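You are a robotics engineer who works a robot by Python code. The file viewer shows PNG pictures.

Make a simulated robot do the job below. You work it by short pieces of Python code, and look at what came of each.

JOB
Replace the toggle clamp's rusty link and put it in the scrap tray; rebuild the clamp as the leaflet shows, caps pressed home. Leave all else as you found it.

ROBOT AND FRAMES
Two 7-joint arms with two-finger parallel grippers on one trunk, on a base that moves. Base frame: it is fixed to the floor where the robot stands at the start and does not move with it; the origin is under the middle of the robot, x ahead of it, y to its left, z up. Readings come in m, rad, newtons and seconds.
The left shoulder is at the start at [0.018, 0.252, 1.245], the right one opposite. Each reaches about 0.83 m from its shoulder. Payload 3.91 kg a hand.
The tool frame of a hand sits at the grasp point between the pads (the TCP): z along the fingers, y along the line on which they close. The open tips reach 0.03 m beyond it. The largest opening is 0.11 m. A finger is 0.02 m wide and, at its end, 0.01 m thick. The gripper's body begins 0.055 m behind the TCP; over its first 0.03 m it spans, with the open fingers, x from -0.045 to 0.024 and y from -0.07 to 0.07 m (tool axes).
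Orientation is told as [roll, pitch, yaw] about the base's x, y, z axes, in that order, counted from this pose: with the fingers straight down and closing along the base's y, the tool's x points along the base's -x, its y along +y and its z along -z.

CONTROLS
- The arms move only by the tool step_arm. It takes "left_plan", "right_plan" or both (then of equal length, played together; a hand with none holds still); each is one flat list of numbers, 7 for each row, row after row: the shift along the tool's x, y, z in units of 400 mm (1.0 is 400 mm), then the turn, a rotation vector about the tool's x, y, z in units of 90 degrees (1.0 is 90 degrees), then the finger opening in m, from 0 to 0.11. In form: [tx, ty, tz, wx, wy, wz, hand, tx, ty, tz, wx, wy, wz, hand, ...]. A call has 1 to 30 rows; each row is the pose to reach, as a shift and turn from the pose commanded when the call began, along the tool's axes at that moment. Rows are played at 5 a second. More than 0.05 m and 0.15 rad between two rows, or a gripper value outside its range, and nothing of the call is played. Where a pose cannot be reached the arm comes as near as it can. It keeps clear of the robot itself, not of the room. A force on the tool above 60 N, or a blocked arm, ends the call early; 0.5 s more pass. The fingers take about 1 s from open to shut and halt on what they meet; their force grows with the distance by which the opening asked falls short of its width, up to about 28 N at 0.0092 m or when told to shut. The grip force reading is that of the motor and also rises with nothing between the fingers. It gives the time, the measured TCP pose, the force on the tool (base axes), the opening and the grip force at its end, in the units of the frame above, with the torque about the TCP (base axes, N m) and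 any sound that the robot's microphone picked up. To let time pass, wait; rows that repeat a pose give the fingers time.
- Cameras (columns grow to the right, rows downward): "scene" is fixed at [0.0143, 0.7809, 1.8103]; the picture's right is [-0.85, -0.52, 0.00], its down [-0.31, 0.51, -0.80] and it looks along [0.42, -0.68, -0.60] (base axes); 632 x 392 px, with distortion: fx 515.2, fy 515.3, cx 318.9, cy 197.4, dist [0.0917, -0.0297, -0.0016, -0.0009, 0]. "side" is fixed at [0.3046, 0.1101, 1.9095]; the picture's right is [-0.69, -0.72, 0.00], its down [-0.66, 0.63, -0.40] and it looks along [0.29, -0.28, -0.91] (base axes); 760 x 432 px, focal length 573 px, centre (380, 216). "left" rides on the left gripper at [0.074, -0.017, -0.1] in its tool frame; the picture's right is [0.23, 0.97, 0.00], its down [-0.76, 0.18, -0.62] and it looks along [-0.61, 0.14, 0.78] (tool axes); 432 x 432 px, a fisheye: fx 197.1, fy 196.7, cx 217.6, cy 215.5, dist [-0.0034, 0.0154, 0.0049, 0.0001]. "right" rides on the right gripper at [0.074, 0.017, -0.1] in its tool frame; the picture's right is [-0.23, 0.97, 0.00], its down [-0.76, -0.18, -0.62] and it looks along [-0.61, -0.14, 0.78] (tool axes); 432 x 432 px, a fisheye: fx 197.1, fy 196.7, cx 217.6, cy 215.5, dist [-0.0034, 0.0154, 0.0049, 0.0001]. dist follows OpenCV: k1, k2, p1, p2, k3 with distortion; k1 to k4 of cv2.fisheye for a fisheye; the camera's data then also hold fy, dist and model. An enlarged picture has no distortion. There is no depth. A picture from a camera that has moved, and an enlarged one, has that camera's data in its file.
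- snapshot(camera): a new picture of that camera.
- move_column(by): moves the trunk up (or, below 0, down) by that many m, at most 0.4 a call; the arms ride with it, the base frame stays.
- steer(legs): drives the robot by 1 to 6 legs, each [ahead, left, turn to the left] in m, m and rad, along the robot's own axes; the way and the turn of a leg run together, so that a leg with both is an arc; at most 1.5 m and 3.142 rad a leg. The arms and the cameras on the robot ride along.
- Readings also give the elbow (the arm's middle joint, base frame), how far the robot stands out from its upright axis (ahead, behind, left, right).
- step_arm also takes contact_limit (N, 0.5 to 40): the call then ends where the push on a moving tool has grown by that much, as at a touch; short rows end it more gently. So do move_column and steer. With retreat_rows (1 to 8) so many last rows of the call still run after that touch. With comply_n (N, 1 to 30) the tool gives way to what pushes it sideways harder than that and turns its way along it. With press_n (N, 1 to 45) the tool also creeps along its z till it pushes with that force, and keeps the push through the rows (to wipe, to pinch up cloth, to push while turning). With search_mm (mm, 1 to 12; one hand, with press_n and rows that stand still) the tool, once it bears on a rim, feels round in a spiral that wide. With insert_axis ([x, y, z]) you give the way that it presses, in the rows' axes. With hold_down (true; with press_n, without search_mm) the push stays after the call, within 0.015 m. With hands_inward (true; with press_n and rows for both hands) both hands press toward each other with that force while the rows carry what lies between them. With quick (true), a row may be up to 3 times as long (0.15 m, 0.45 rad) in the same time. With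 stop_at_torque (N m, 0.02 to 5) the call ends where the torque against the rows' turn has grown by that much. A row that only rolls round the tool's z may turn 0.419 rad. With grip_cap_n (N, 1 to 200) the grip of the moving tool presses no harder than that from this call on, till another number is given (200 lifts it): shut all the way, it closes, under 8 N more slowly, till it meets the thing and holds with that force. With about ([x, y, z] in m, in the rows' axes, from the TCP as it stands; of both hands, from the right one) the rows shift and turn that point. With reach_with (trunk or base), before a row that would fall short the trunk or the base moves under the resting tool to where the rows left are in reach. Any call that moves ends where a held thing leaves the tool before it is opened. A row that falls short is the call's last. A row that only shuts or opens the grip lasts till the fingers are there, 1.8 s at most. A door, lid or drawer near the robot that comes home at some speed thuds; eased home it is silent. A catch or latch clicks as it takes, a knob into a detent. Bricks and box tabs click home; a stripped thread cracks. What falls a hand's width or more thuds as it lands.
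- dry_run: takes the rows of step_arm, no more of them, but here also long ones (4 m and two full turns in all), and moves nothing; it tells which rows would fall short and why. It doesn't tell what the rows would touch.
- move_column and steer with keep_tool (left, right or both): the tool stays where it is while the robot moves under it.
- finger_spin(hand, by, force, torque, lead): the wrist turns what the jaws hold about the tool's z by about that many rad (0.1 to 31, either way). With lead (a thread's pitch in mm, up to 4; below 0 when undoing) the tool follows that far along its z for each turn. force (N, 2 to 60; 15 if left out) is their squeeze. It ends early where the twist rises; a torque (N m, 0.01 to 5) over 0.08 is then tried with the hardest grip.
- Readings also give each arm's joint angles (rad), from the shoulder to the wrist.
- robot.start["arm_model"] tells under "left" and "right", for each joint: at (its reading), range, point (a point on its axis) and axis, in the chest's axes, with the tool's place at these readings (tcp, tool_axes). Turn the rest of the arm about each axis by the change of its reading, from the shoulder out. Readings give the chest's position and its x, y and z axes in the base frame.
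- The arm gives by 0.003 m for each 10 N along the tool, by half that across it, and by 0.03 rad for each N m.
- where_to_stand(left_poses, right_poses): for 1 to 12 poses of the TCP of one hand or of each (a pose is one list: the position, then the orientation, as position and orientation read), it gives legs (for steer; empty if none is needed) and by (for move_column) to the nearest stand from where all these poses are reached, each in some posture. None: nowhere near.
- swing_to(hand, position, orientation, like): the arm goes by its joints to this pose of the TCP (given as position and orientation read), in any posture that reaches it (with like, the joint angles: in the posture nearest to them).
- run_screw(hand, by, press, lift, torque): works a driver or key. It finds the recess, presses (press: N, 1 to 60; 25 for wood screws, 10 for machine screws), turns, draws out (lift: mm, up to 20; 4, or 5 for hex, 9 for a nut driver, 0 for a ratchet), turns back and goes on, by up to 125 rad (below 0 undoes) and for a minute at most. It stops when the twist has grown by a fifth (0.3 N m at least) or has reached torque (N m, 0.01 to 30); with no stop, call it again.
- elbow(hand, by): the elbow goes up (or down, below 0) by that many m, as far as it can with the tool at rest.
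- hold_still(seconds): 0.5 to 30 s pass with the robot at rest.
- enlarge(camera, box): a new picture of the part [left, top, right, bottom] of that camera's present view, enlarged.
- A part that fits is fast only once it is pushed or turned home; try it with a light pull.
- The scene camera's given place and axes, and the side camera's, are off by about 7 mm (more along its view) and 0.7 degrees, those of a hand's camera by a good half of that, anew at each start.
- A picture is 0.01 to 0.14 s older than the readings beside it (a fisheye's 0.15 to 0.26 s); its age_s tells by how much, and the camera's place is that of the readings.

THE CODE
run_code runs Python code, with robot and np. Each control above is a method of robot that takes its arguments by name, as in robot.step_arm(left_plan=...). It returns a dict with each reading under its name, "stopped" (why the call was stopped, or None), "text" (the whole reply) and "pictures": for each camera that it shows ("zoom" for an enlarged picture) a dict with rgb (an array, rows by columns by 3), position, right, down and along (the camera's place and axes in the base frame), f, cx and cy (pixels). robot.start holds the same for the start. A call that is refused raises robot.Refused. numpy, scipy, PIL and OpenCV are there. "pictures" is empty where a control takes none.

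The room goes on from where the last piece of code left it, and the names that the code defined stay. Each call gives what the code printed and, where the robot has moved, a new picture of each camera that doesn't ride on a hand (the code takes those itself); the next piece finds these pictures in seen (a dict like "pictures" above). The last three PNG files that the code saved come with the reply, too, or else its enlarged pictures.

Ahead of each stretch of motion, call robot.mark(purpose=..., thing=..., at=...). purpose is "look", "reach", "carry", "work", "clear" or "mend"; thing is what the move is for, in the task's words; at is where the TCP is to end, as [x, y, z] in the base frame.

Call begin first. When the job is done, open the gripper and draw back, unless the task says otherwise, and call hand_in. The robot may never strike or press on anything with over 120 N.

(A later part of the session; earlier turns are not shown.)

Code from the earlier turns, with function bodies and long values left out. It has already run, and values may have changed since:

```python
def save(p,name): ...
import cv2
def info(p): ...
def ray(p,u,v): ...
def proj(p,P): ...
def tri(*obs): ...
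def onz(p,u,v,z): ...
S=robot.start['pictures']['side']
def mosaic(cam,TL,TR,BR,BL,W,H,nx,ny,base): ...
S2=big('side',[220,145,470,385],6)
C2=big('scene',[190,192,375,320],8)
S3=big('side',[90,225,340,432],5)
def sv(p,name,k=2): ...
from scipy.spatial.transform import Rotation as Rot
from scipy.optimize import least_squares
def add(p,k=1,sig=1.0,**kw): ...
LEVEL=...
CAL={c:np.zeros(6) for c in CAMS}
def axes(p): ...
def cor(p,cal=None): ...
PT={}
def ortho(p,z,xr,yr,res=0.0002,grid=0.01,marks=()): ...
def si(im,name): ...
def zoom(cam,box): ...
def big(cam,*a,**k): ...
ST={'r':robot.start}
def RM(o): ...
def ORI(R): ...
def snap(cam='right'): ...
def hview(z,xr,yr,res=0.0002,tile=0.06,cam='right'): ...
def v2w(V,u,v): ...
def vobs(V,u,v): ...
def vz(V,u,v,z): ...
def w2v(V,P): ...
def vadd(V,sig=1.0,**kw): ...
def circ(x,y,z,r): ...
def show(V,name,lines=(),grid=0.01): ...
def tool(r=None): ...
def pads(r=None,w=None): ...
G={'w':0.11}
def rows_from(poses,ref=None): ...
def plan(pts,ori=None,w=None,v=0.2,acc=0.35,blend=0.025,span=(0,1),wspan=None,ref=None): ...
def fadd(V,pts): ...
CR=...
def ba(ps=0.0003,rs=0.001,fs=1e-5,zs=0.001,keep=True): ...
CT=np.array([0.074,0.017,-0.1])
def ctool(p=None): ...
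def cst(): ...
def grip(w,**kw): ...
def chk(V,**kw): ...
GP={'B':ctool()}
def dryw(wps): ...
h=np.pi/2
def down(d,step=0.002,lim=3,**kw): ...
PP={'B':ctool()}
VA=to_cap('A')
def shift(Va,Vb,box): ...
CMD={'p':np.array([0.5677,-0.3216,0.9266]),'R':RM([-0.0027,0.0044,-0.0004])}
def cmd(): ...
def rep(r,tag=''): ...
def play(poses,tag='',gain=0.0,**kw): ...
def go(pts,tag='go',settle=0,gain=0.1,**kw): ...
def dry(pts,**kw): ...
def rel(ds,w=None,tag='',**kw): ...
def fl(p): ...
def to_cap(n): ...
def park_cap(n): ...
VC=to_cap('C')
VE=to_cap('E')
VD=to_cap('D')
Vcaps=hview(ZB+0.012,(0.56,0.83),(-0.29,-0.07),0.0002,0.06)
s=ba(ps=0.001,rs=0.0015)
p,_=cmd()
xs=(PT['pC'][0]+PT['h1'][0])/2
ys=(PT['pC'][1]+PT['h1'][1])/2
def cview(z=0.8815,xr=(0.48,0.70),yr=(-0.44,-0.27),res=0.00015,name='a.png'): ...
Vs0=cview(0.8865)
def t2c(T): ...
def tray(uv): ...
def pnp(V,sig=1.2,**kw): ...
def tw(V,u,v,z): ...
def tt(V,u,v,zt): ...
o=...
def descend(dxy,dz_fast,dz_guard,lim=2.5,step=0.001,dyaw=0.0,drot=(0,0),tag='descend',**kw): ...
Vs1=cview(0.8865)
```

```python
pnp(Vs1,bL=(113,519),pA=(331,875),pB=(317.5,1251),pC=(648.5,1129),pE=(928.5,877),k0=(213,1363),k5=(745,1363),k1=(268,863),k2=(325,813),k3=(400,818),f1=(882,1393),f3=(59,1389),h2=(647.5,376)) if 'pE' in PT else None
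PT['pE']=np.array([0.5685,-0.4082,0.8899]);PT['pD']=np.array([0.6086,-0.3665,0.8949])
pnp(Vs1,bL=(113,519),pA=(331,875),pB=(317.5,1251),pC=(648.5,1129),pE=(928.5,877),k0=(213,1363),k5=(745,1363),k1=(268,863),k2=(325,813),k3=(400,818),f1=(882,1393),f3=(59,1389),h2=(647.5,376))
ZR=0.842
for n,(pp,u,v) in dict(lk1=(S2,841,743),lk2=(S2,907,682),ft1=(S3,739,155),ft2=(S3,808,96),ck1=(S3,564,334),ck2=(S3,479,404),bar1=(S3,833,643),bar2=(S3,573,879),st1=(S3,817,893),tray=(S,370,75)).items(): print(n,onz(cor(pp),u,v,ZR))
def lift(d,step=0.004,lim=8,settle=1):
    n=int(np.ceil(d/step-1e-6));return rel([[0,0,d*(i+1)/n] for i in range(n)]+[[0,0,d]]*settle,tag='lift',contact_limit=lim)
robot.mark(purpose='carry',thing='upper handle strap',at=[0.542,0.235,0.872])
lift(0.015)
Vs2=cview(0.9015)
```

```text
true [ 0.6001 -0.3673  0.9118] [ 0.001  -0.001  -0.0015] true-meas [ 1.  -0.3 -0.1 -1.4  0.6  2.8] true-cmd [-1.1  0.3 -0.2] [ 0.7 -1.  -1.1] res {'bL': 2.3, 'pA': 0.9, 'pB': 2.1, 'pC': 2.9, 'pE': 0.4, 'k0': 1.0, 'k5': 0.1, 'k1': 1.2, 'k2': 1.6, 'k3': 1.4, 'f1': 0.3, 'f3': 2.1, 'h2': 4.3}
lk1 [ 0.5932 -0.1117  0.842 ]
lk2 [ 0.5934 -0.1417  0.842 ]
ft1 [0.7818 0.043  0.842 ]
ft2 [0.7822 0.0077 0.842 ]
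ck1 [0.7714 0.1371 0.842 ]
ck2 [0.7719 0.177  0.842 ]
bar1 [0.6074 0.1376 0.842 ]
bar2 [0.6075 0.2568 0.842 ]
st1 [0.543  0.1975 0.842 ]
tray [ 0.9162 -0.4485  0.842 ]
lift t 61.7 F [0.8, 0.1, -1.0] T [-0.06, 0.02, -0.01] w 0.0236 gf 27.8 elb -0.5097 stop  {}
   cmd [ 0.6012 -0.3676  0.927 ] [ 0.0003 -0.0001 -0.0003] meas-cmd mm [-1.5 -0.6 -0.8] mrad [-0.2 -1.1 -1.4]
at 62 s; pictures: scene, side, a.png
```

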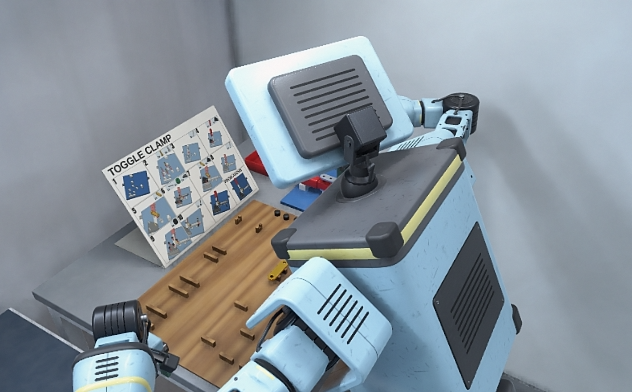

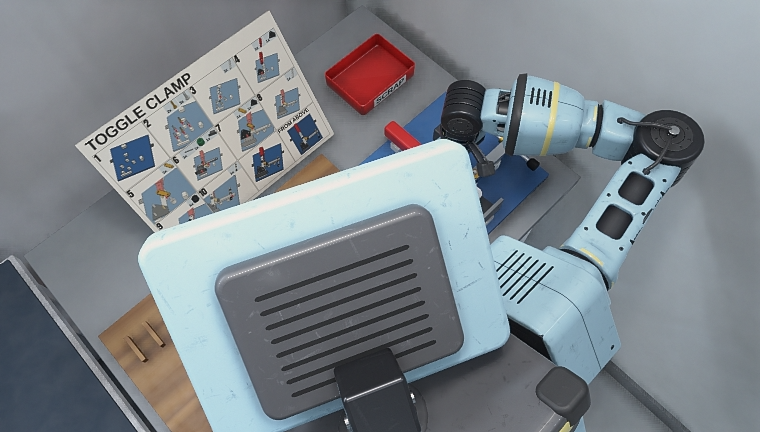

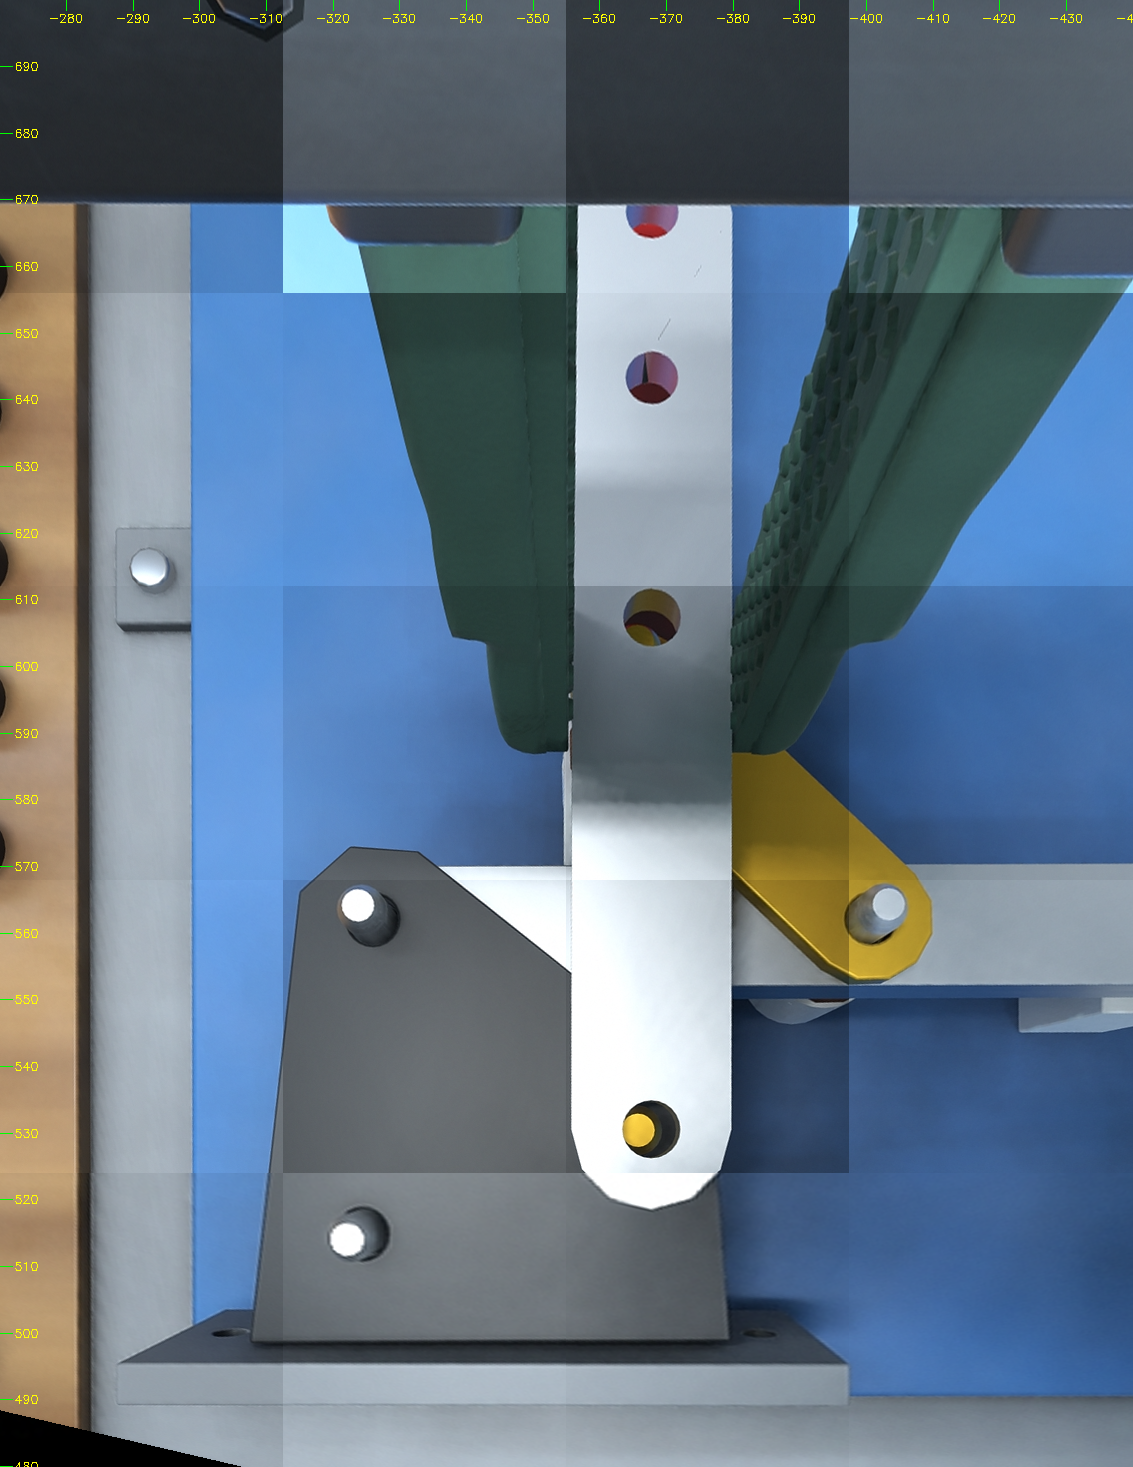

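```python
p,_=cmd()
pts=[[p[0],p[1],0.955],[0.63,-0.08,0.94],[0.543,0.235,0.92],[0.543,0.235,0.877]]
kw=dict(ori=[0,0,h],span=(0.06,0.85),blend=0.06)
if dry(pts,**kw):
    r=go(pts,**kw);print(r['right_joint angles'],r['right_elbow'],r['chest position'])
    Vs3=cview(0.852,(0.48,0.66),(0.10,0.34),0.0002)
```

```text
24 right hand would fall short: row 13, 14, 15, 16, 17, 18, 19, 20, 21, 22, 23, 24 (row 13: joint 2 at its end (1 is at the shoulder); short by 0.015 m and 0.052 rad; another posture of the arm reaches the last pose; with reach_with the robot looks for a place from which the rows are in reach)
at 62 s; pictures: scene, side
```

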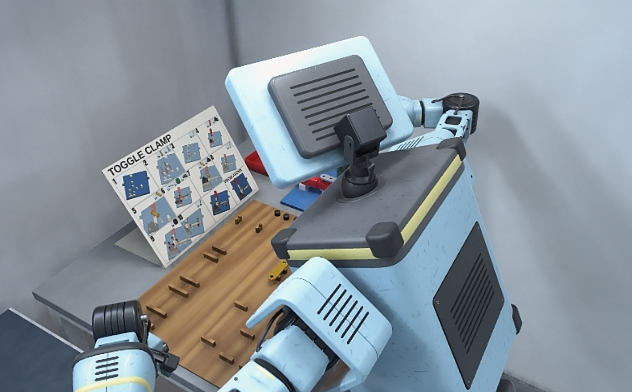

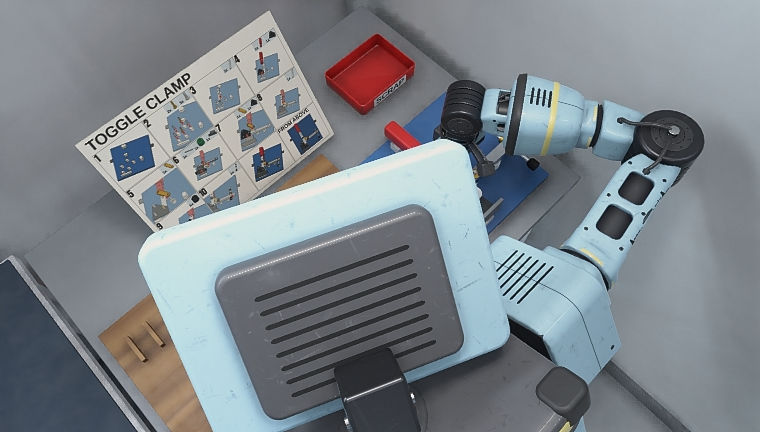

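```python
print(ST['r']['right_joint angles'],ST['r']['right_elbow'])
for via in ([0.63,-0.08,0.94],[0.70,-0.08,0.94],[0.60,-0.1,0.92],[0.66,-0.15,0.92]):
    for span in ((0.06,0.85),(0.06,0.4),(0.4,0.9)):
        print(via,span,end=' ');dry([[p[0],p[1],0.955],via,[0.543,0.235,0.92],[0.543,0.235,0.877]],ori=[0,0,h],span=span,blend=0.06)
print('V rests');dry([[p[0],p[1],0.955],[0.775,-0.123,0.93],[0.775,-0.123,0.883]],ori=[0,0,0])
print('foot rest');dry([[p[0],p[1],0.955],[0.782,0.025,0.93],[0.782,0.025,0.877]],ori=[0,0,h])
print('cheek rest');dry([[p[0],p[1],0.955],[0.772,0.157,0.93],[0.772,0.157,0.877]],ori=[0,0,0])
print('bar rest');dry([[p[0],p[1],0.955],[0.607,0.19,0.93],[0.607,0.19,0.877]],ori=[0,0,h])
print('new link');dry([[p[0],p[1],0.955],[0.594,0.0,0.93],[0.594,0.0,0.877]],ori=[0,0,h])
```

```text
[-0.162, 1.611, 0.55, 2.122, 1.555, -1.48, 0.576] [0.3253, -0.5097, 1.143]
[0.63, -0.08, 0.94] (0.06, 0.85) 24 right hand would fall short: row 13, 14, 15, 16, 17, 18, 19, 20, 21, 22, 23, 24 (row 13: joint 2 at its end (1 is at the shoulder); short by 0.015 m and 0.052 rad; another posture of the arm reaches the last pose; with reach_with the robot looks for a place from which the rows are in reach)
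[0.63, -0.08, 0.94] (0.06, 0.4) Traceback (most recent call last):
  File "code30", line 5, in <module>
    print(via,span,end=' ');dry([[p[0],p[1],0.955],via,[0.543,0.235,0.92],[0.543,0.235,0.877]],ori=[0,0,h],span=span,blend=0.06)
                            ~~~^^^^^^^^^^^^^^^^^^^^^^^^^^^^^^^^^^^^^^^^^^^^^^^^^^^^^^^^^^^^^^^^^^^^^^^^^^^^^^^^^^^^^^^^^^^^^^^^^
  File "code23", line 26, in dry
    ps=plan(pts,ref=cmd(),**kw);t=robot.dry_run(right_plan=rows_from(ps,cmd()))['text'];print(len(ps),t);return t=='every row is in reach'
                                  ~~~~~~~~~~~~~^^^^^^^^^^^^^^^^^^^^^^^^^^^^^^^^
Refused: plan must be a list of 7 to 210 entries
at 62 s; pictures: scene, side
```

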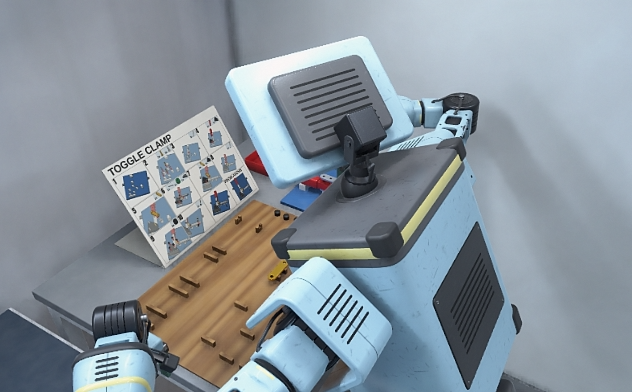

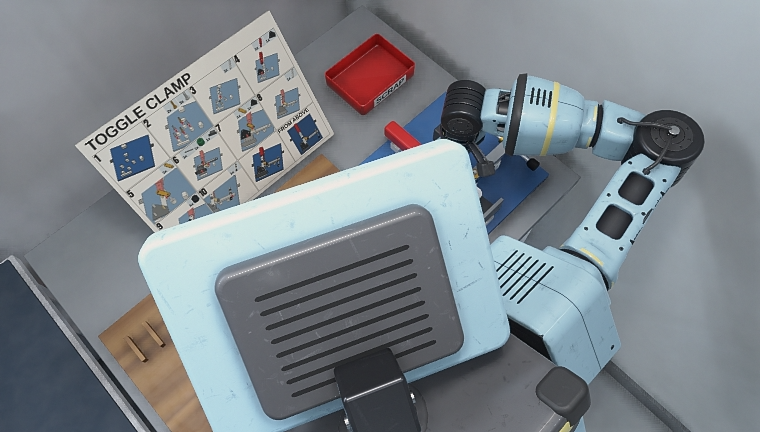

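```python
def dry(pts,**kw):
    ps=plan(pts,ref=cmd(),**kw)
    if len(ps)>30: print('too long',len(ps));return False
    t=robot.dry_run(right_plan=rows_from(ps,cmd()))['text'];print(len(ps),t[:200]);return t=='every row is in reach'
for via in ([0.70,-0.08,0.94],[0.60,-0.1,0.92],[0.66,-0.15,0.92]):
        print(via,end=' ');dry([[p[0],p[1],0.955],via,[0.543,0.235,0.92],[0.543,0.235,0.877]],ori=[0,0,h],span=(0.06,0.85),blend=0.06)
print('V rests');dry([[p[0],p[1],0.955],[0.775,-0.123,0.93],[0.775,-0.123,0.883]],ori=[0,0,0])
print('foot rest');dry([[p[0],p[1],0.955],[0.782,0.025,0.93],[0.782,0.025,0.877]],ori=[0,0,h])
print('foot rest 0');dry([[p[0],p[1],0.955],[0.782,0.025,0.93],[0.782,0.025,0.877]],ori=[0,0,0])
print('cheek rest');dry([[p[0],p[1],0.955],[0.772,0.157,0.93],[0.772,0.157,0.877]],ori=[0,0,0])
print('bar rest');dry([[p[0],p[1],0.955],[0.607,0.19,0.93],[0.607,0.19,0.877]],ori=[0,0,h])
print('new link');dry([[p[0],p[1],0.955],[0.594,0.0,0.93],[0.594,0.0,0.877]],ori=[0,0,h])
```

```text
[0.7, -0.08, 0.94] 25 right hand would fall short: row 13, 14, 15, 16, 17, 18, 19, 20, 21, 22, 23, 24, 25 (row 13: joint 2 at its end (1 is at the shoulder); short by 0.011 m and 0.035 rad; another posture of the arm reach
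[0.6, -0.1, 0.92] 24 right hand would fall short: row 13, 14, 15, 16, 17, 18, 19, 20, 21, 22, 23, 24 (row 13: joint 1, 2 at its end (1 is at the shoulder); short by 0.009 m and 0.017 rad; another posture of the arm reache
[0.66, -0.15, 0.92] 24 right hand would fall short: row 13, 14, 15, 16, 17, 18, 19, 20, 21, 22, 23, 24 (row 13: joint 2 at its end (1 is at the shoulder); short by 0.014 m and 0.035 rad; another posture of the arm reaches t
V rests
13 every row is in reach
foot rest
18 right hand would fall short: row 12, 13, 14, 15, 16, 17, 18 (row 12: joint 1, 2 at its end (1 is at the shoulder); short by 0.022 m and 0.07 rad; another posture of the arm reaches the last pose; with
foot rest 0
18 right hand would fall short: row 12, 13, 14, 15, 16, 17, 18 (row 12: joint 2 at its end (1 is at the shoulder); short by 0.023 m and 0.0 rad; another posture of the arm reaches the last pose; with rea
cheek rest
22 right hand would fall short: row 13, 14, 15, 16, 17, 18, 19, 20, 21, 22 (row 13: joint 2 at its end (1 is at the shoulder); short by 0.041 m and 0.0 rad; another posture of the arm reaches the last po
bar rest
22 right hand would fall short: row 13, 14, 15, 16, 17, 18, 19, 20, 21, 22 (row 13: joint 2 at its end (1 is at the shoulder); short by 0.038 m and 0.105 rad; another posture of the arm reaches the last 
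new link
17 right hand would fall short: row 13, 14, 15, 16, 17 (row 13: joint 1, 2 at its end (1 is at the shoulder); short by 0.014 m and 0.052 rad; another posture of the arm reaches the last pose; with reach_
at 62 s; pictures: scene, side
```

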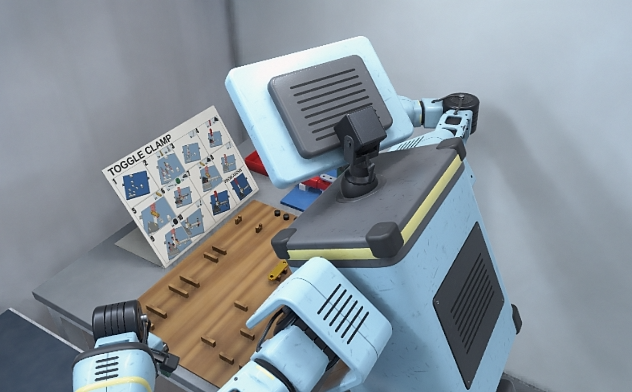

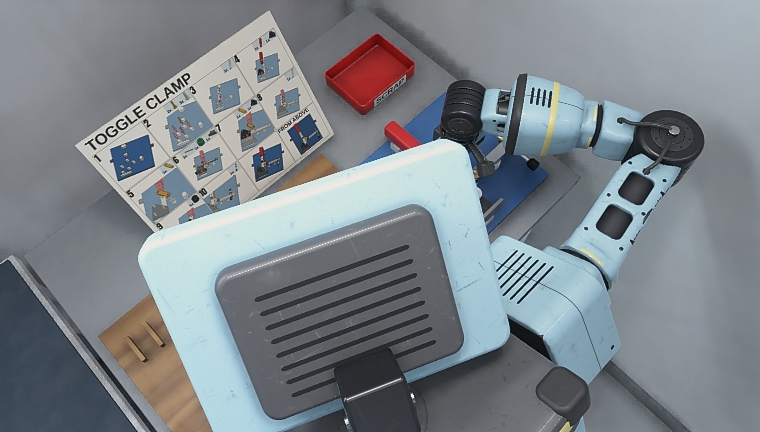

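```python
AM=robot.start['arm_model']['right'];RNG=np.array(AM['range'])
def fk(q,r=None):
    r=r or ST['r'];R=np.eye(3);t=np.zeros(3);pts=[]
    for i in range(7):
        a=np.array(AM['axis'][i]);a=a/np.linalg.norm(a);c=np.array(AM['point'][i]);pts.append(R@c+t)
        Ri=Rot.from_rotvec(a*(q[i]-AM['at'][i])).as_matrix();t=t+R@(c-Ri@c);R=R@Ri
    Cc=np.array(r['chest axes']).T;cp=np.array(r['chest position'])
    return cp+Cc@(R@np.array(AM['tcp'])+t),Cc@R@np.array(AM['tool_axes']).T,[cp+Cc@x for x in pts]
q0=np.array(ST['r']['right_joint angles']);a,b,c=fk(q0);print(a,ORI(b),c[3])
def ik(p,ori,like,wq=0.01):
    Rt=RM(ori)
    def f(q):
        a,b,_=fk(q);return np.r_[(a-p)*10,Rot.from_matrix(b@Rt.T).as_rotvec()*3,(q-like)*wq]
    s=least_squares(f,np.clip(like,RNG[:,0]+.03,RNG[:,1]-.03),bounds=(RNG[:,0]+.02,RNG[:,1]-.02));return s.x,np.abs(s.fun[:6]).max()
qa,e=ik([0.601,-0.3676,0.98],[0,0,0],q0);print(qa,e)
q=qa.copy();q[0]+=2.2;q[2]-=2.2
sol={}
for nm,P_,yaw in [('clamp',[0.601,-0.3676,0.98],0),('a',[0.62,-0.28,0.98],0.3),('b',[0.62,-0.2,0.97],0.5),('c',[0.62,-0.1,0.96],0.8),('d',[0.60,0.0,0.95],1.1),('e',[0.57,0.12,0.95],1.4),('rest',[0.543,0.235,0.95],h),('low',[0.543,0.235,0.872],h)]:
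    q,e=ik(P_,[0,0,yaw],q);sol[nm]=q;print(nm,q.round(2),round(e,4),'elbow',fk(q)[2][3])
for nm in('b','rest'):
    print(nm)
    for t in np.linspace(0,1,9):
        a,b,c=fk(qa+(sol[nm]-qa)*t);print(a,ORI(b).round(2),c[3].round(2))
```

```text
[ 0.6008 -0.3675  0.9251] [ 0.0018 -0.0025 -0.0046] [ 0.3268 -0.5081  1.1425]
[-0.069   1.6169  0.6309  2.1158  1.6517 -1.6277  0.5699] 7.909349576395996e-06
clamp [ 2.14  1.54 -1.56  2.12  1.63 -1.67  0.57] 0.0 elbow [ 0.328  -0.508   1.1386]
a [ 2.14  1.33 -1.56  2.19  1.65 -1.64  0.56] 0.0 elbow [ 0.3974 -0.4923  1.145 ]
b [ 2.11  1.12 -1.57  2.25  1.64 -1.61  0.62] 0.0 elbow [ 0.4599 -0.4635  1.1469]
c [ 2.09  0.81 -1.57  2.22  1.62 -1.58  0.6 ] 0.0 elbow [ 0.5396 -0.3979  1.1465]
d [ 2.07  0.49 -1.58  2.15  1.59 -1.56  0.56] 0.0 elbow [ 0.5966 -0.3086  1.1429]
e [ 2.07  0.11 -1.58  1.96  1.59 -1.56  0.44] 0.0 elbow [ 0.6239 -0.1839  1.1431]
rest [ 2.07 -0.25 -1.57  1.63  1.6  -1.56  0.3 ] 0.0 elbow [ 0.6058 -0.0672  1.1424]
low [ 1.95 -0.25 -1.72  1.61  1.48 -1.45  0.3 ] 0.0 elbow [ 0.6035 -0.0651  1.1014]
b
[ 0.601  -0.3676  0.98  ] [-0. -0. -0.] [ 0.33 -0.51  1.15]
[ 0.5937 -0.3632  0.9689] [ 0.05 -0.   -0.02] [ 0.32 -0.51  1.13]
[ 0.5925 -0.3468  0.9574] [ 0.11 -0.   -0.  ] [ 0.32 -0.51  1.11]
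[ 0.5965 -0.3208  0.9487] [ 0.17 -0.01  0.04] [ 0.33 -0.5   1.09]
[ 0.6034 -0.289   0.9451] [ 0.21 -0.02  0.12] [ 0.35 -0.5   1.08]
[ 0.6102 -0.256   0.9466] [ 0.21 -0.03  0.21] [ 0.38 -0.49  1.08]
[ 0.6153 -0.2272  0.9522] [ 0.18 -0.03  0.32] [ 0.41 -0.48  1.09]
[ 0.6182 -0.2072  0.9602] [ 0.11 -0.03  0.42] [ 0.44 -0.47  1.11]
[ 0.62 -0.2   0.97] [ 0.  -0.   0.5] [ 0.46 -0.46  1.15]
rest
[ 0.601  -0.3676  0.98  ] [-0. -0. -0.] [ 0.33 -0.51  1.15]
[ 0.5951 -0.3681  0.9345] [ 0.22  0.01 -0.1 ] [ 0.3  -0.51  1.08]
[ 0.6125 -0.3161  0.8908] [ 0.46  0.03 -0.08] [ 0.32 -0.48  1.  ]
[ 0.6448 -0.2201  0.8726] [0.68 0.   0.06] [ 0.37 -0.44  0.94]
[ 0.6691 -0.098   0.8889] [ 0.8  -0.08  0.3 ] [ 0.45 -0.38  0.92]
[0.6641 0.0271 0.9275] [ 0.79 -0.19  0.6 ] [ 0.53 -0.3   0.93]
[0.6262 0.1329 0.9621] [ 0.62 -0.26  0.95] [ 0.59 -0.22  0.99]
[0.575  0.2039 0.9701] [ 0.33 -0.2   1.3 ] [ 0.61 -0.14  1.06]
[0.543 0.235 0.95 ] [-0.   -0.    1.57] [ 0.61 -0.07  1.14]
at 62 s; pictures: none, as the robot has not moved
```

```python
vr=[tri((cor(S2),*a_),(cor(C2),*b_))[0] for a_,b_ in [((396,290),(372,213)),((431,263),(400,190)),((539,435),(537,281)),((576,403),(564,256))]]
print(vr,vz(Vcaps,177,395,0.8455),vz(Vcaps,267,395,0.8455))
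c=np.mean(vr,0)
robot.mark(purpose='carry',thing='upper handle strap',at=fl([0.776,c[1],c[2]+0.0305]))
pts=[[p[0],p[1],0.96],[0.776,c[1],0.94],[0.776,c[1],c[2]+0.036]]
if dry(pts,ori=[0,0,0]):
    r=go(pts,ori=[0,0,0]);assert r['stopped'] is None
    r=down(0.009,0.0015);PP['strap']=cmd()
    Vs3=cview(c[2]+0.005,(0.66,0.87),(-0.24,-0.06))
```

```text
[array([ 0.8197, -0.1142,  0.8446]), array([ 0.8186, -0.1295,  0.8455]), array([ 0.7436, -0.113 ,  0.8458]), array([ 0.7438, -0.13  ,  0.8453])] [ 0.7457 -0.1113  0.8455] [ 0.7457 -0.1282  0.8455]
14 every row is in reach
go t 64.8 F [0.0, 0.1, -0.9] T [0.03, 0.04, -0.03] w 0.0236 gf 27.8 elb -0.3381 stop  {}
   cmd [ 0.776  -0.1217  0.8813] [ 0.  0. -0.] meas-cmd mm [ 1.1 -0.9 -0.7] mrad [ 1.2 -0.1 -2.6]
down t 66.5 F [-0.2, 0.0, 0.1] T [0.0, -0.05, -0.02] w 0.0236 gf 28.5 elb -0.3385 stop stopped in row 6 (right hand): the force on the tool changed by as much as was asked; the commanded pose now l {}
   cmd [ 0.7761 -0.1218  0.8762] [ 0.0001 -0.     -0.0003] meas-cmd mm [ 0.3 -0.9  0. ] mrad [ 1.9 -0.8 -4.8]
at 66 s; pictures: scene, side, a.png
```

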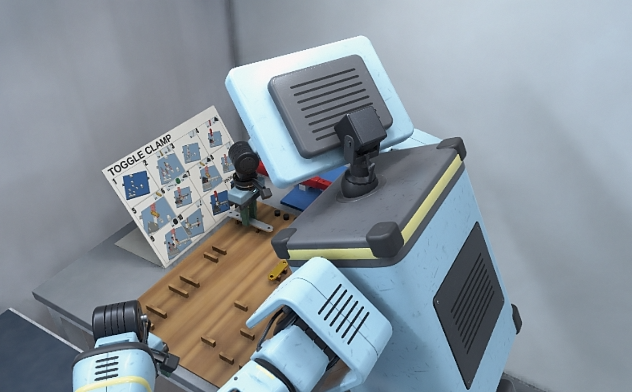

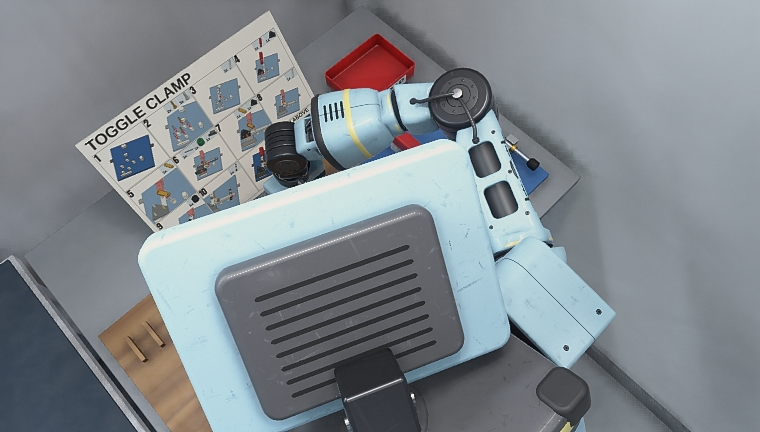

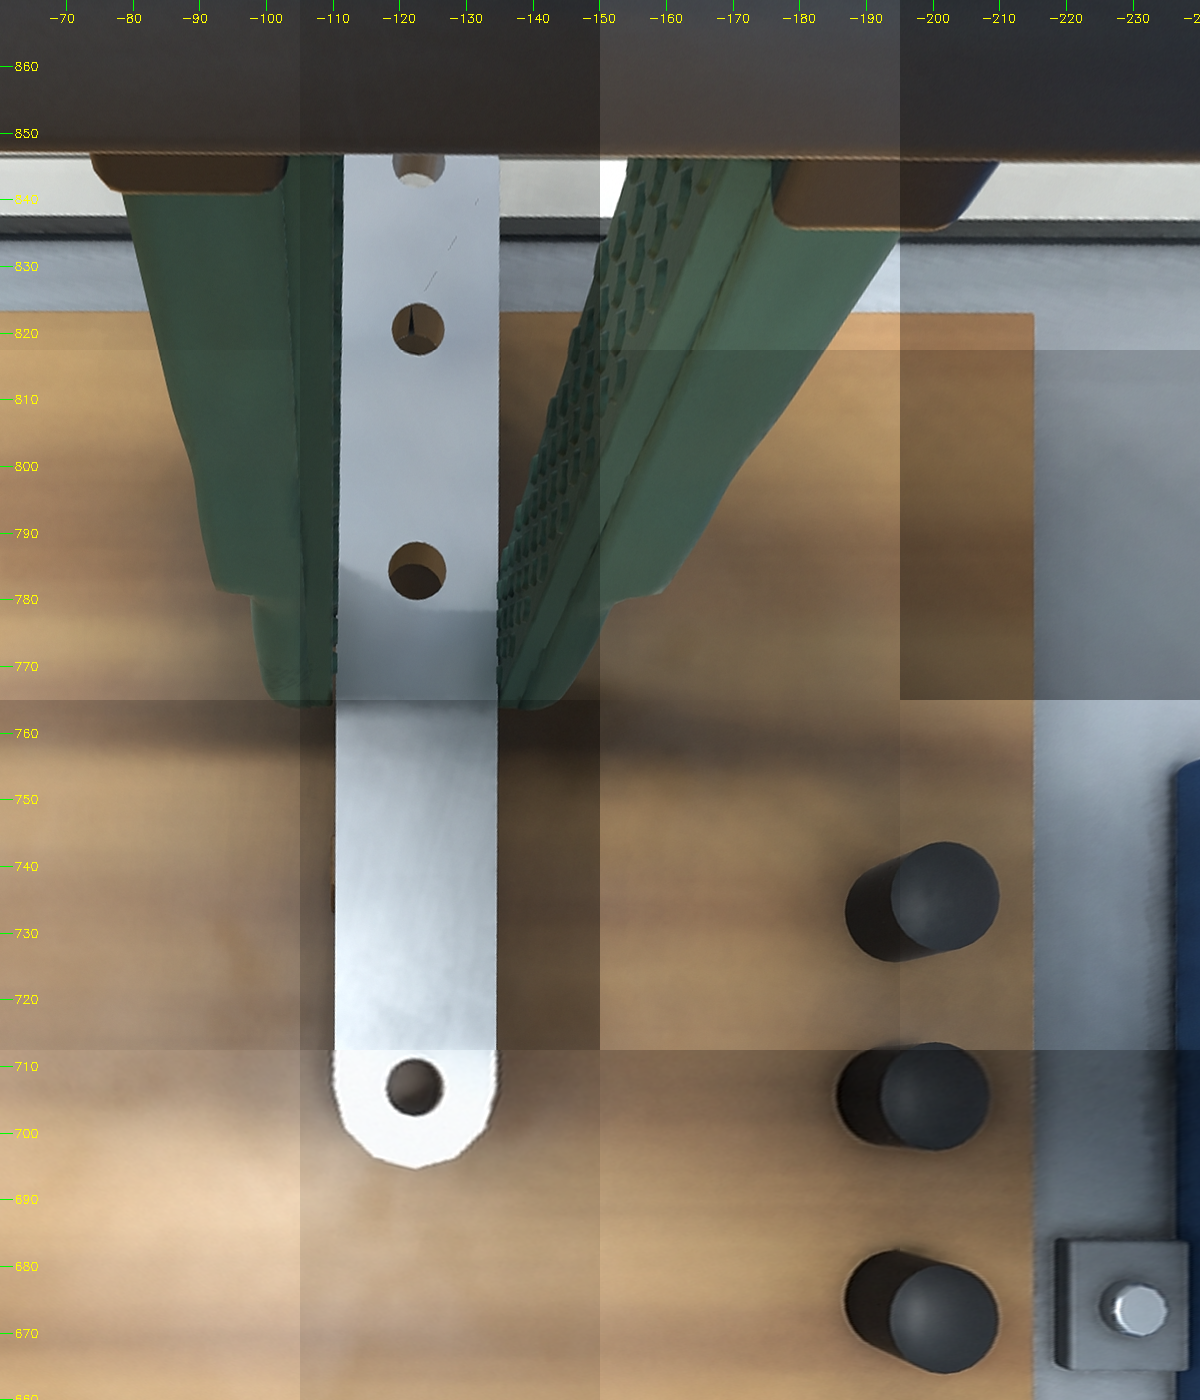

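```python
p,_=cmd()
robot.mark(purpose='clear',thing='upper handle strap',at=fl([p[0],p[1],0.95]))
grip(0.034)
Vs4=cview(c[2]+0.005,(0.66,0.87),(-0.24,-0.06))
LM=(PT['pD']+PT['pE'])/2;dl=PT['pD']-PT['pE'];LY=float(np.arctan2(dl[1],dl[0]));print(LM,LY)
robot.mark(purpose='reach',thing='upper link',at=fl([LM[0],LM[1],0.907]))
go([[p[0],p[1],0.95],[0.615,-0.35,0.975]],ori=[0,0,0.6],span=(0.2,1),blend=0.04)
q0=np.array(ST['r']['right_joint angles']);print(q0)
qt,e=ik([LM[0],LM[1],0.955],[0,0,LY],np.array([1.9,1.55,-1.4,2.1,1.6,-1.6,-0.3]));print(qt,e)
for t in np.linspace(0,1,7):
    a,b,c_=fk(q0+(qt-q0)*t);print(a,ORI(b).round(2),c_[3].round(2))
```

```text
grip t 67.0 F [0.4, 0.0, -0.6] T [0.0, 0.01, 0.02] w 0.0335 gf 0.0 elb -0.3385 stop  {'right_mean force': [-0.02, 0.03, 0.33]}
   cmd [ 0.7761 -0.1218  0.8762] [ 0.0001 -0.     -0.0003] meas-cmd mm [ 0.3 -0.9  0. ] mrad [ 1.8 -0.8 -4.9]
[ 0.5886 -0.3873  0.8924] 0.804955571697542
go t 69.9 F [-1.1, 0.5, -0.3] T [-0.01, 0.01, 0.02] w 0.0335 gf 0.1 elb -0.5051 stop  {}
   cmd [ 0.615 -0.35   0.975] [0.  0.  0.6] meas-cmd mm [-1.6  0.4  0.8] mrad [ 1.9  3.6 -7.1]
[-0.574  1.672  1.108  2.108  1.651 -1.6    0.031]
[ 1.8986  1.6128 -1.4022  2.1252  1.59   -1.5905 -0.2949] 2.6744592174221538e-06
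[ 0.6145 -0.3502  0.9749] [0.   0.   0.59] [ 0.35 -0.51  1.15]
[ 0.6086 -0.3654  0.9777] [-0.02  0.02  0.62] [ 0.34 -0.51  1.16]
[ 0.6015 -0.3786  0.9773] [-0.03  0.03  0.64] [ 0.33 -0.51  1.16]
[ 0.595  -0.3877  0.9739] [-0.03  0.03  0.66] [ 0.32 -0.51  1.16]
[ 0.5903 -0.3917  0.9681] [-0.02  0.02  0.7 ] [ 0.31 -0.51  1.15]
[ 0.5882 -0.3912  0.9613] [-0.01  0.01  0.75] [ 0.31 -0.51  1.15]
[ 0.5886 -0.3873  0.955 ] [0.  0.  0.8] [ 0.31 -0.51  1.14]
at 70 s; pictures: scene, side, a.png
```

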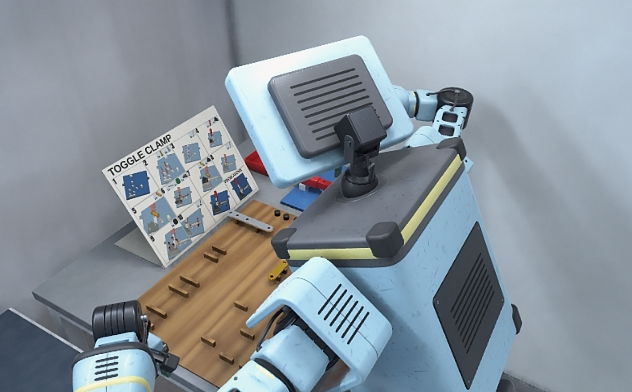

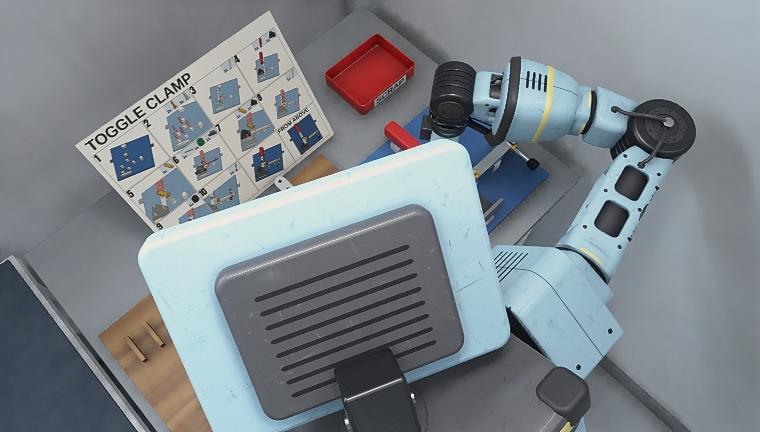

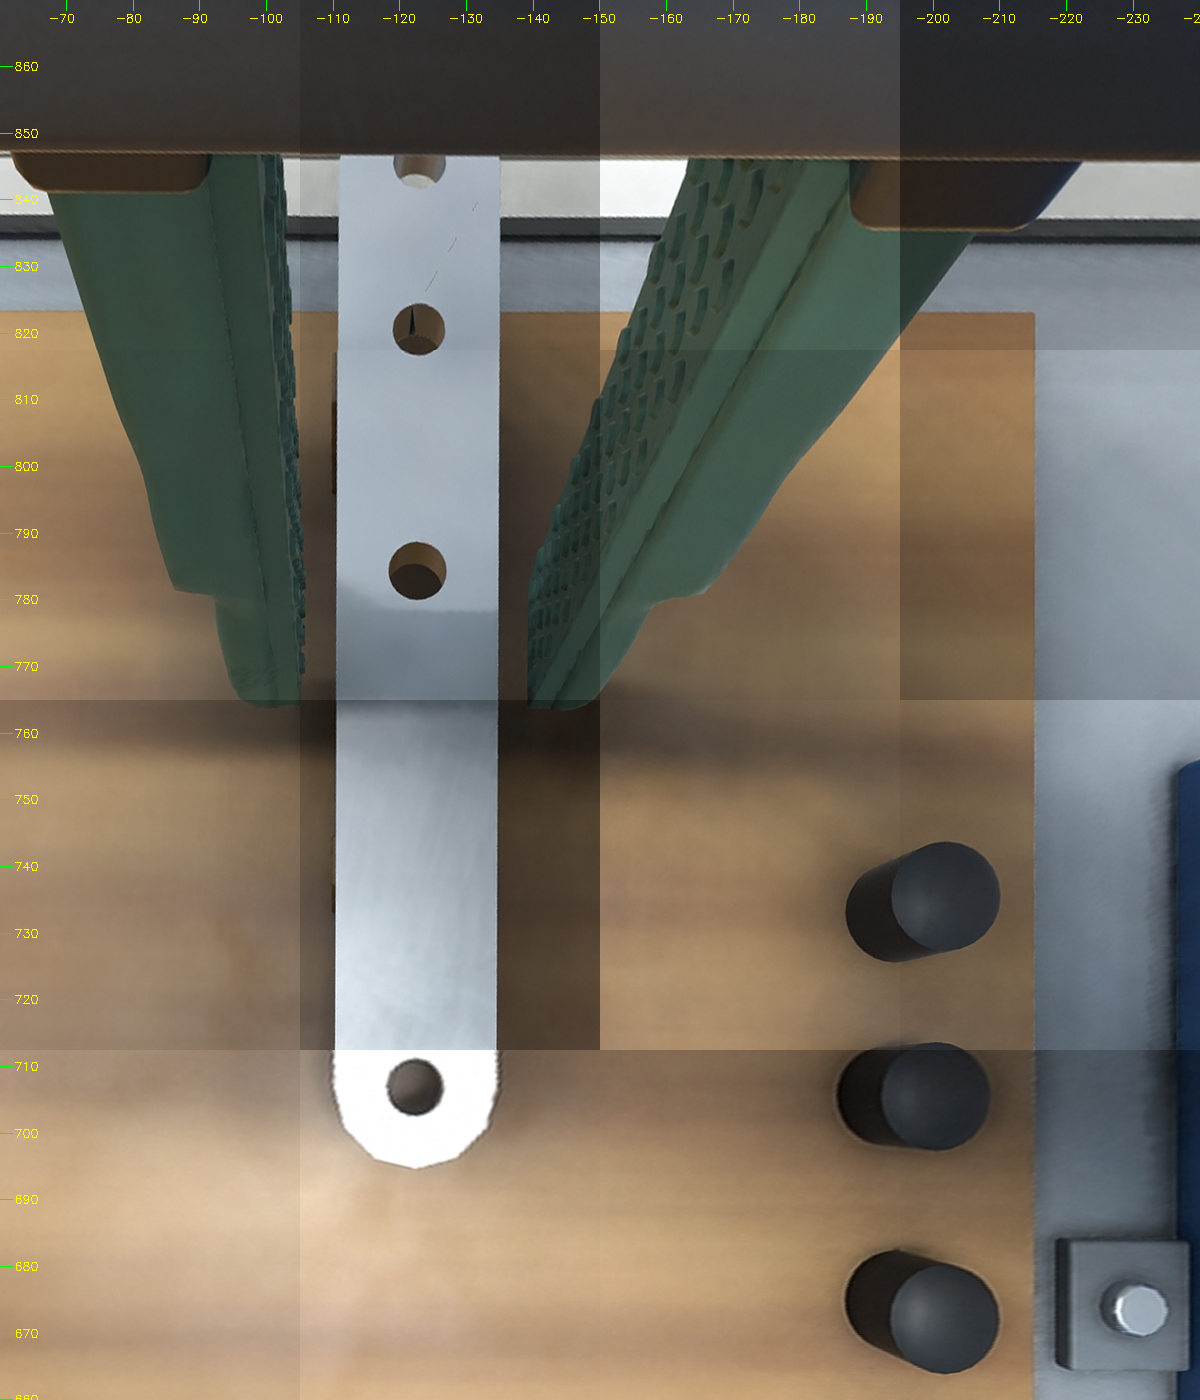

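```python
tp=fl([LM[0],LM[1],0.95])
qt,e=ik(tp,[0,0,LY],np.array([2.0,1.55,-1.5,2.1,1.6,-1.6,-0.3]))
r=rep(robot.swing_to(hand='right',position=tp,orientation=[0,0,LY],like=fl(qt)));print(r['right_joint angles'],r['right_position'],r['right_orientation'],r['chest position']);cst()
CMD['p']=np.array(tp);CMD['R']=RM([0,0,LY])
Vl0=cview(0.8814,(0.48,0.70),(-0.47,-0.27))
print('foot rest 0');dry([[0.535,-0.34,0.95],[0.782,0.025,0.93],[0.782,0.025,0.877]],ori=[0,0,0])
print('bar rest');dry([[0.607,0.19,0.93],[0.607,0.19,0.877]],ori=[0,0,h])
```

```text
t 75.6 F [0.0, 0.1, 0.3] T [0.02, 0.0, 0.01] w 0.0335 gf 0.1 elb -0.513 stop  {}
[1.681, 1.614, -1.194, 2.124, 1.59, -1.573, -0.293] [0.5883, -0.3877, 0.9491] [-0.002, -0.002, 0.804] [0.2744, 0.0744, 1.142]
cam-derived [ 0.5876 -0.3861  0.9508] [-0.001  -0.0004  0.8052]
foot rest 0
20 every row is in reach
bar rest
22 every row is in reach
at 76 s; pictures: scene, side, a.png
```

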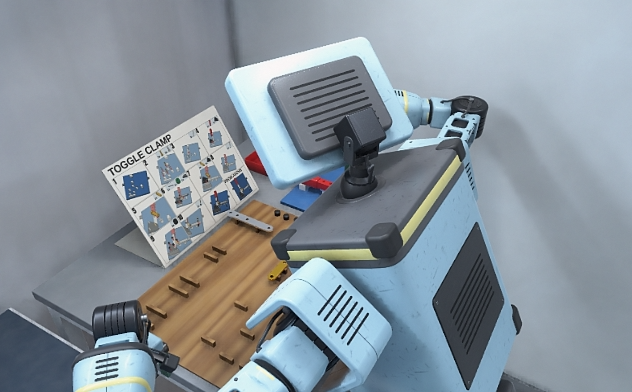

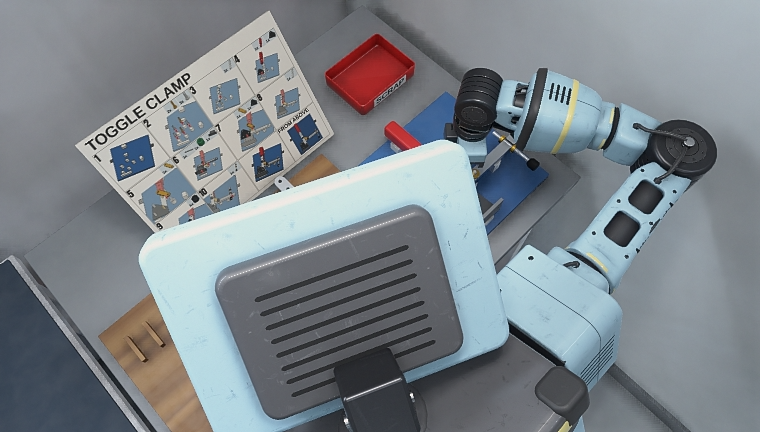

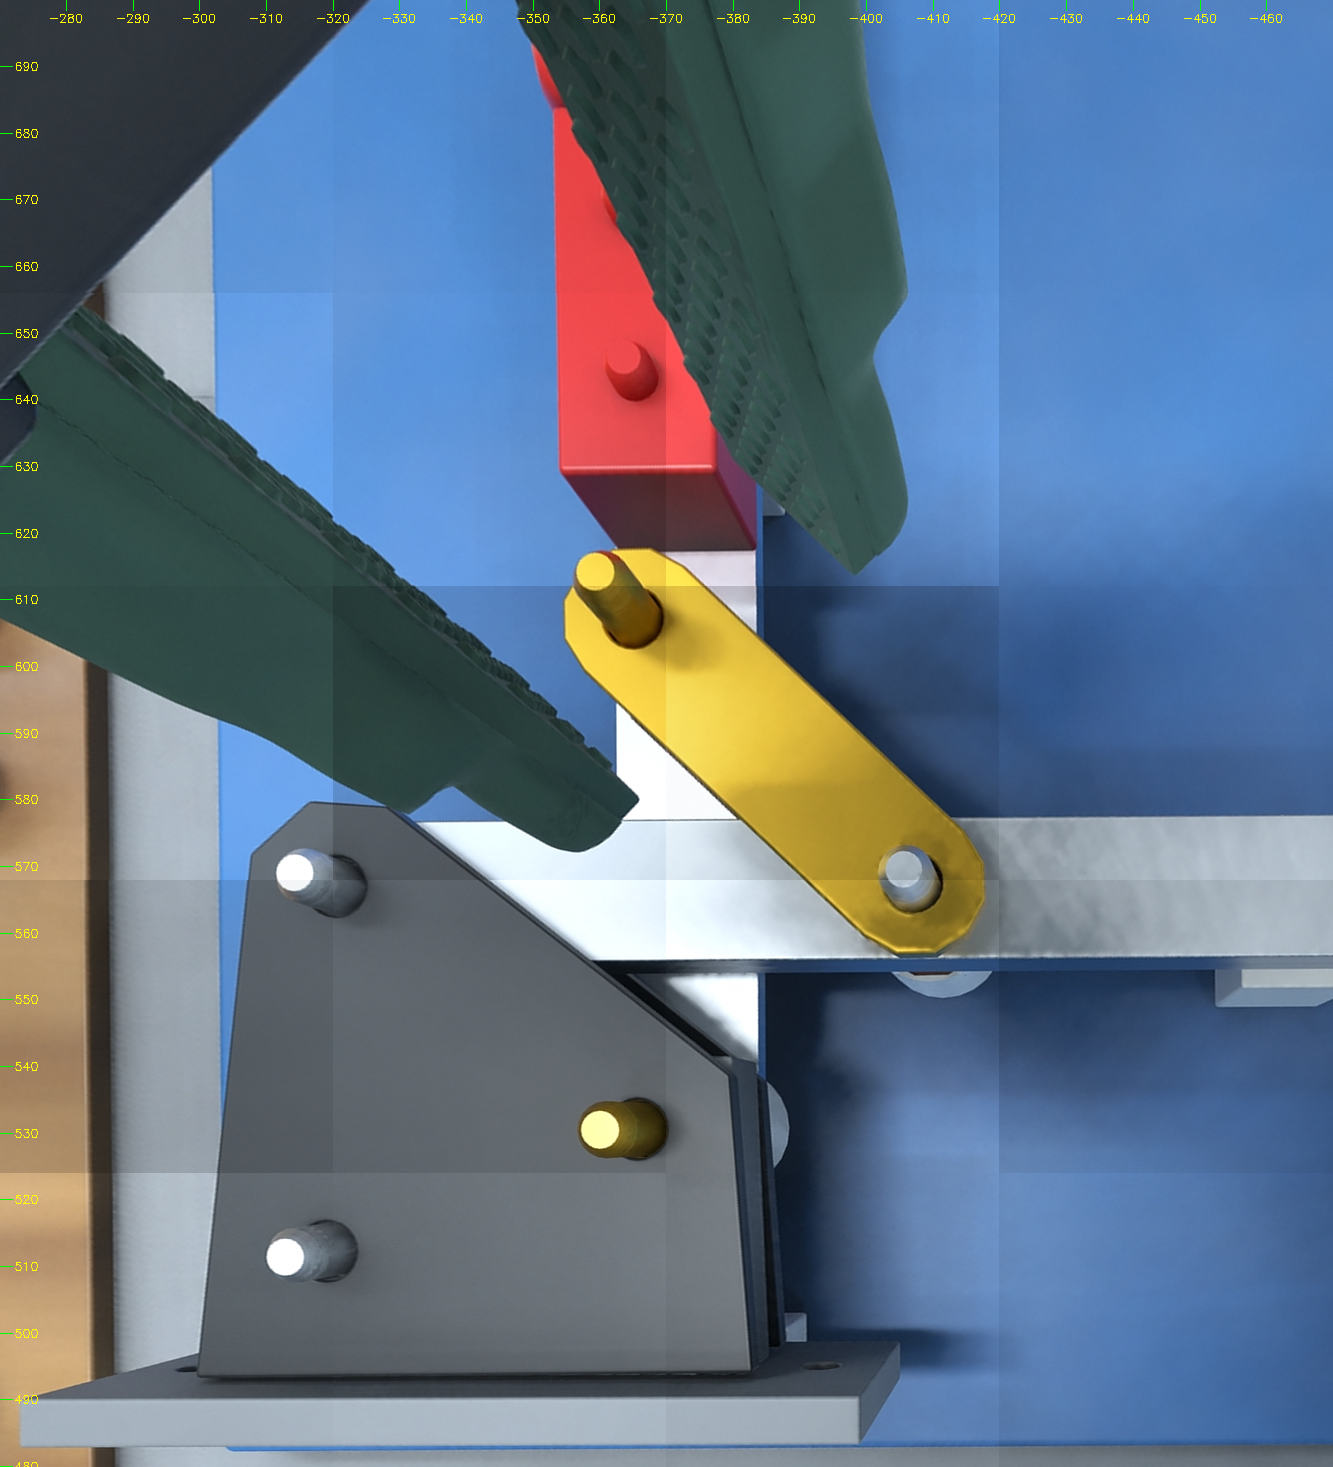

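```python
pt,Rt=pnp(Vl0,pA=(294.5,872),pB=(285,1256.5),pC=(600,1130),pD=(595,572),pE=(903.5,869),k0=(198,1377),k5=(751,1371),k1=(252,855),k2=(310,802),k3=(388,807),f1=(859,1396),f2=(859,1443),f3=(20,1400),f4=(20,1446))
hD=tw(Vl0,633.5,619,0.8814);hE=tw(Vl0,913,883,0.8814);print(hD,hE)
for n,a,z in [('pC',(600,1130),0.8949),('pD',(595,572),0.8949),('pE',(903.5,869),0.8899),('k4',(728,1075),0.8811),('peg',(624,357),0.8854)]: print(n,tw(Vl0,*a,z))
K=np.array([PT['k0'],PT['k1'],PT['k2'],PT['k3'],tw(Vl0,728,1075,0.8811),PT['k5']])[:,:2]
M_=cv2.moments((K*1000).astype(np.float32));print('cheek com',M_['m10']/M_['m00'],M_['m01']/M_['m00'])
lm=(hD+hE)/2;ly=np.arctan2(*(hD-hE)[[1,0]]);print(lm,ly)
def aim(V,p,yaw):
    """commanded pose that brings the true tool to p, yaw"""
    pt,Rt=V['true'];pc,Rc=V['cmd'];return np.array(p)+pc-pt,ORI(Rc@Rt.T@RM([0,0,yaw]))
pa,oa=aim(Vl0,[lm[0],lm[1],0.911],ly);print(pa,oa)
go([pa],ori=oa,acc=0.2,gain=0)
r=down(0.007,0.0012,2.5)
assert cmd()[0][2]<0.9085
rel([[0,0,0.0003]],0.0,'grip');GP['link']=cmd()
Vl1=cview(0.8814,(0.50,0.66),(-0.47,-0.29))
```

```text
true [ 0.5886 -0.3877  0.9514] [-0.001   0.0006  0.8006] true-meas [ 0.9 -1.6  0.5 -0.8  0.7 -4.6] true-cmd [-0.  -0.4  1.4] [-1.2 -0.3 -4.4] res {'pA': 0.4, 'pB': 0.4, 'pC': 1.0, 'pD': 0.5, 'pE': 0.3, 'k0': 2.1, 'k5': 0.1, 'k1': 0.3, 'k2': 0.6, 'k3': 0.6, 'f1': 0.9, 'f2': 0.5, 'f3': 0.2, 'f4': 0.4}
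[ 0.6084 -0.3666  0.8814] [ 0.5685 -0.4085  0.8814]
pC [ 0.5315 -0.3667  0.8949]
pD [ 0.6086 -0.3664  0.8949]
pE [ 0.5686 -0.4082  0.8899]
k4 [ 0.5397 -0.3804  0.8811]
peg [ 0.6449 -0.3669  0.8854]
cheek com 530.5718179049105 -339.2836087120576
[ 0.5884 -0.3875  0.8814] 0.8093951407209748
[ 0.5884 -0.3871  0.9096] [ 0.001  -0.0006  0.8138]
go t 77.1 F [0.8, 0.1, -0.2] T [0.01, -0.01, 0.03] w 0.0335 gf 0.1 elb -0.5131 stop  {}
   cmd [ 0.5884 -0.3871  0.9096] [ 0.001  -0.0006  0.8138] meas-cmd mm [-0.7  0.2  0.8] mrad [-2.7 -1.8 -2.8]
down t 78.7 F [0.1, 0.0, 0.8] T [-0.03, 0.03, 0.01] w 0.0335 gf 0.1 elb -0.5131 stop stopped in row 6 (right hand): the force on the tool changed by as much as was asked; the commanded pose now l {}
   cmd [ 0.5884 -0.3871  0.9074] [ 0.001  -0.0006  0.8138] meas-cmd mm [-0.1 -0.2 -0. ] mrad [-3.6 -4.8 -2.5]
grip t 79.3 F [1.0, -0.1, 0.0] T [-0.01, 0.03, -0.03] w 0.0217 gf 27.8 elb -0.5131 stop  {}
   cmd [ 0.5884 -0.3871  0.9077] [ 0.001  -0.0006  0.8138] meas-cmd mm [-0.1 -0.1 -0.2] mrad [-4.2 -4.8 -2.8]
at 79 s; pictures: scene, side, a.png
```

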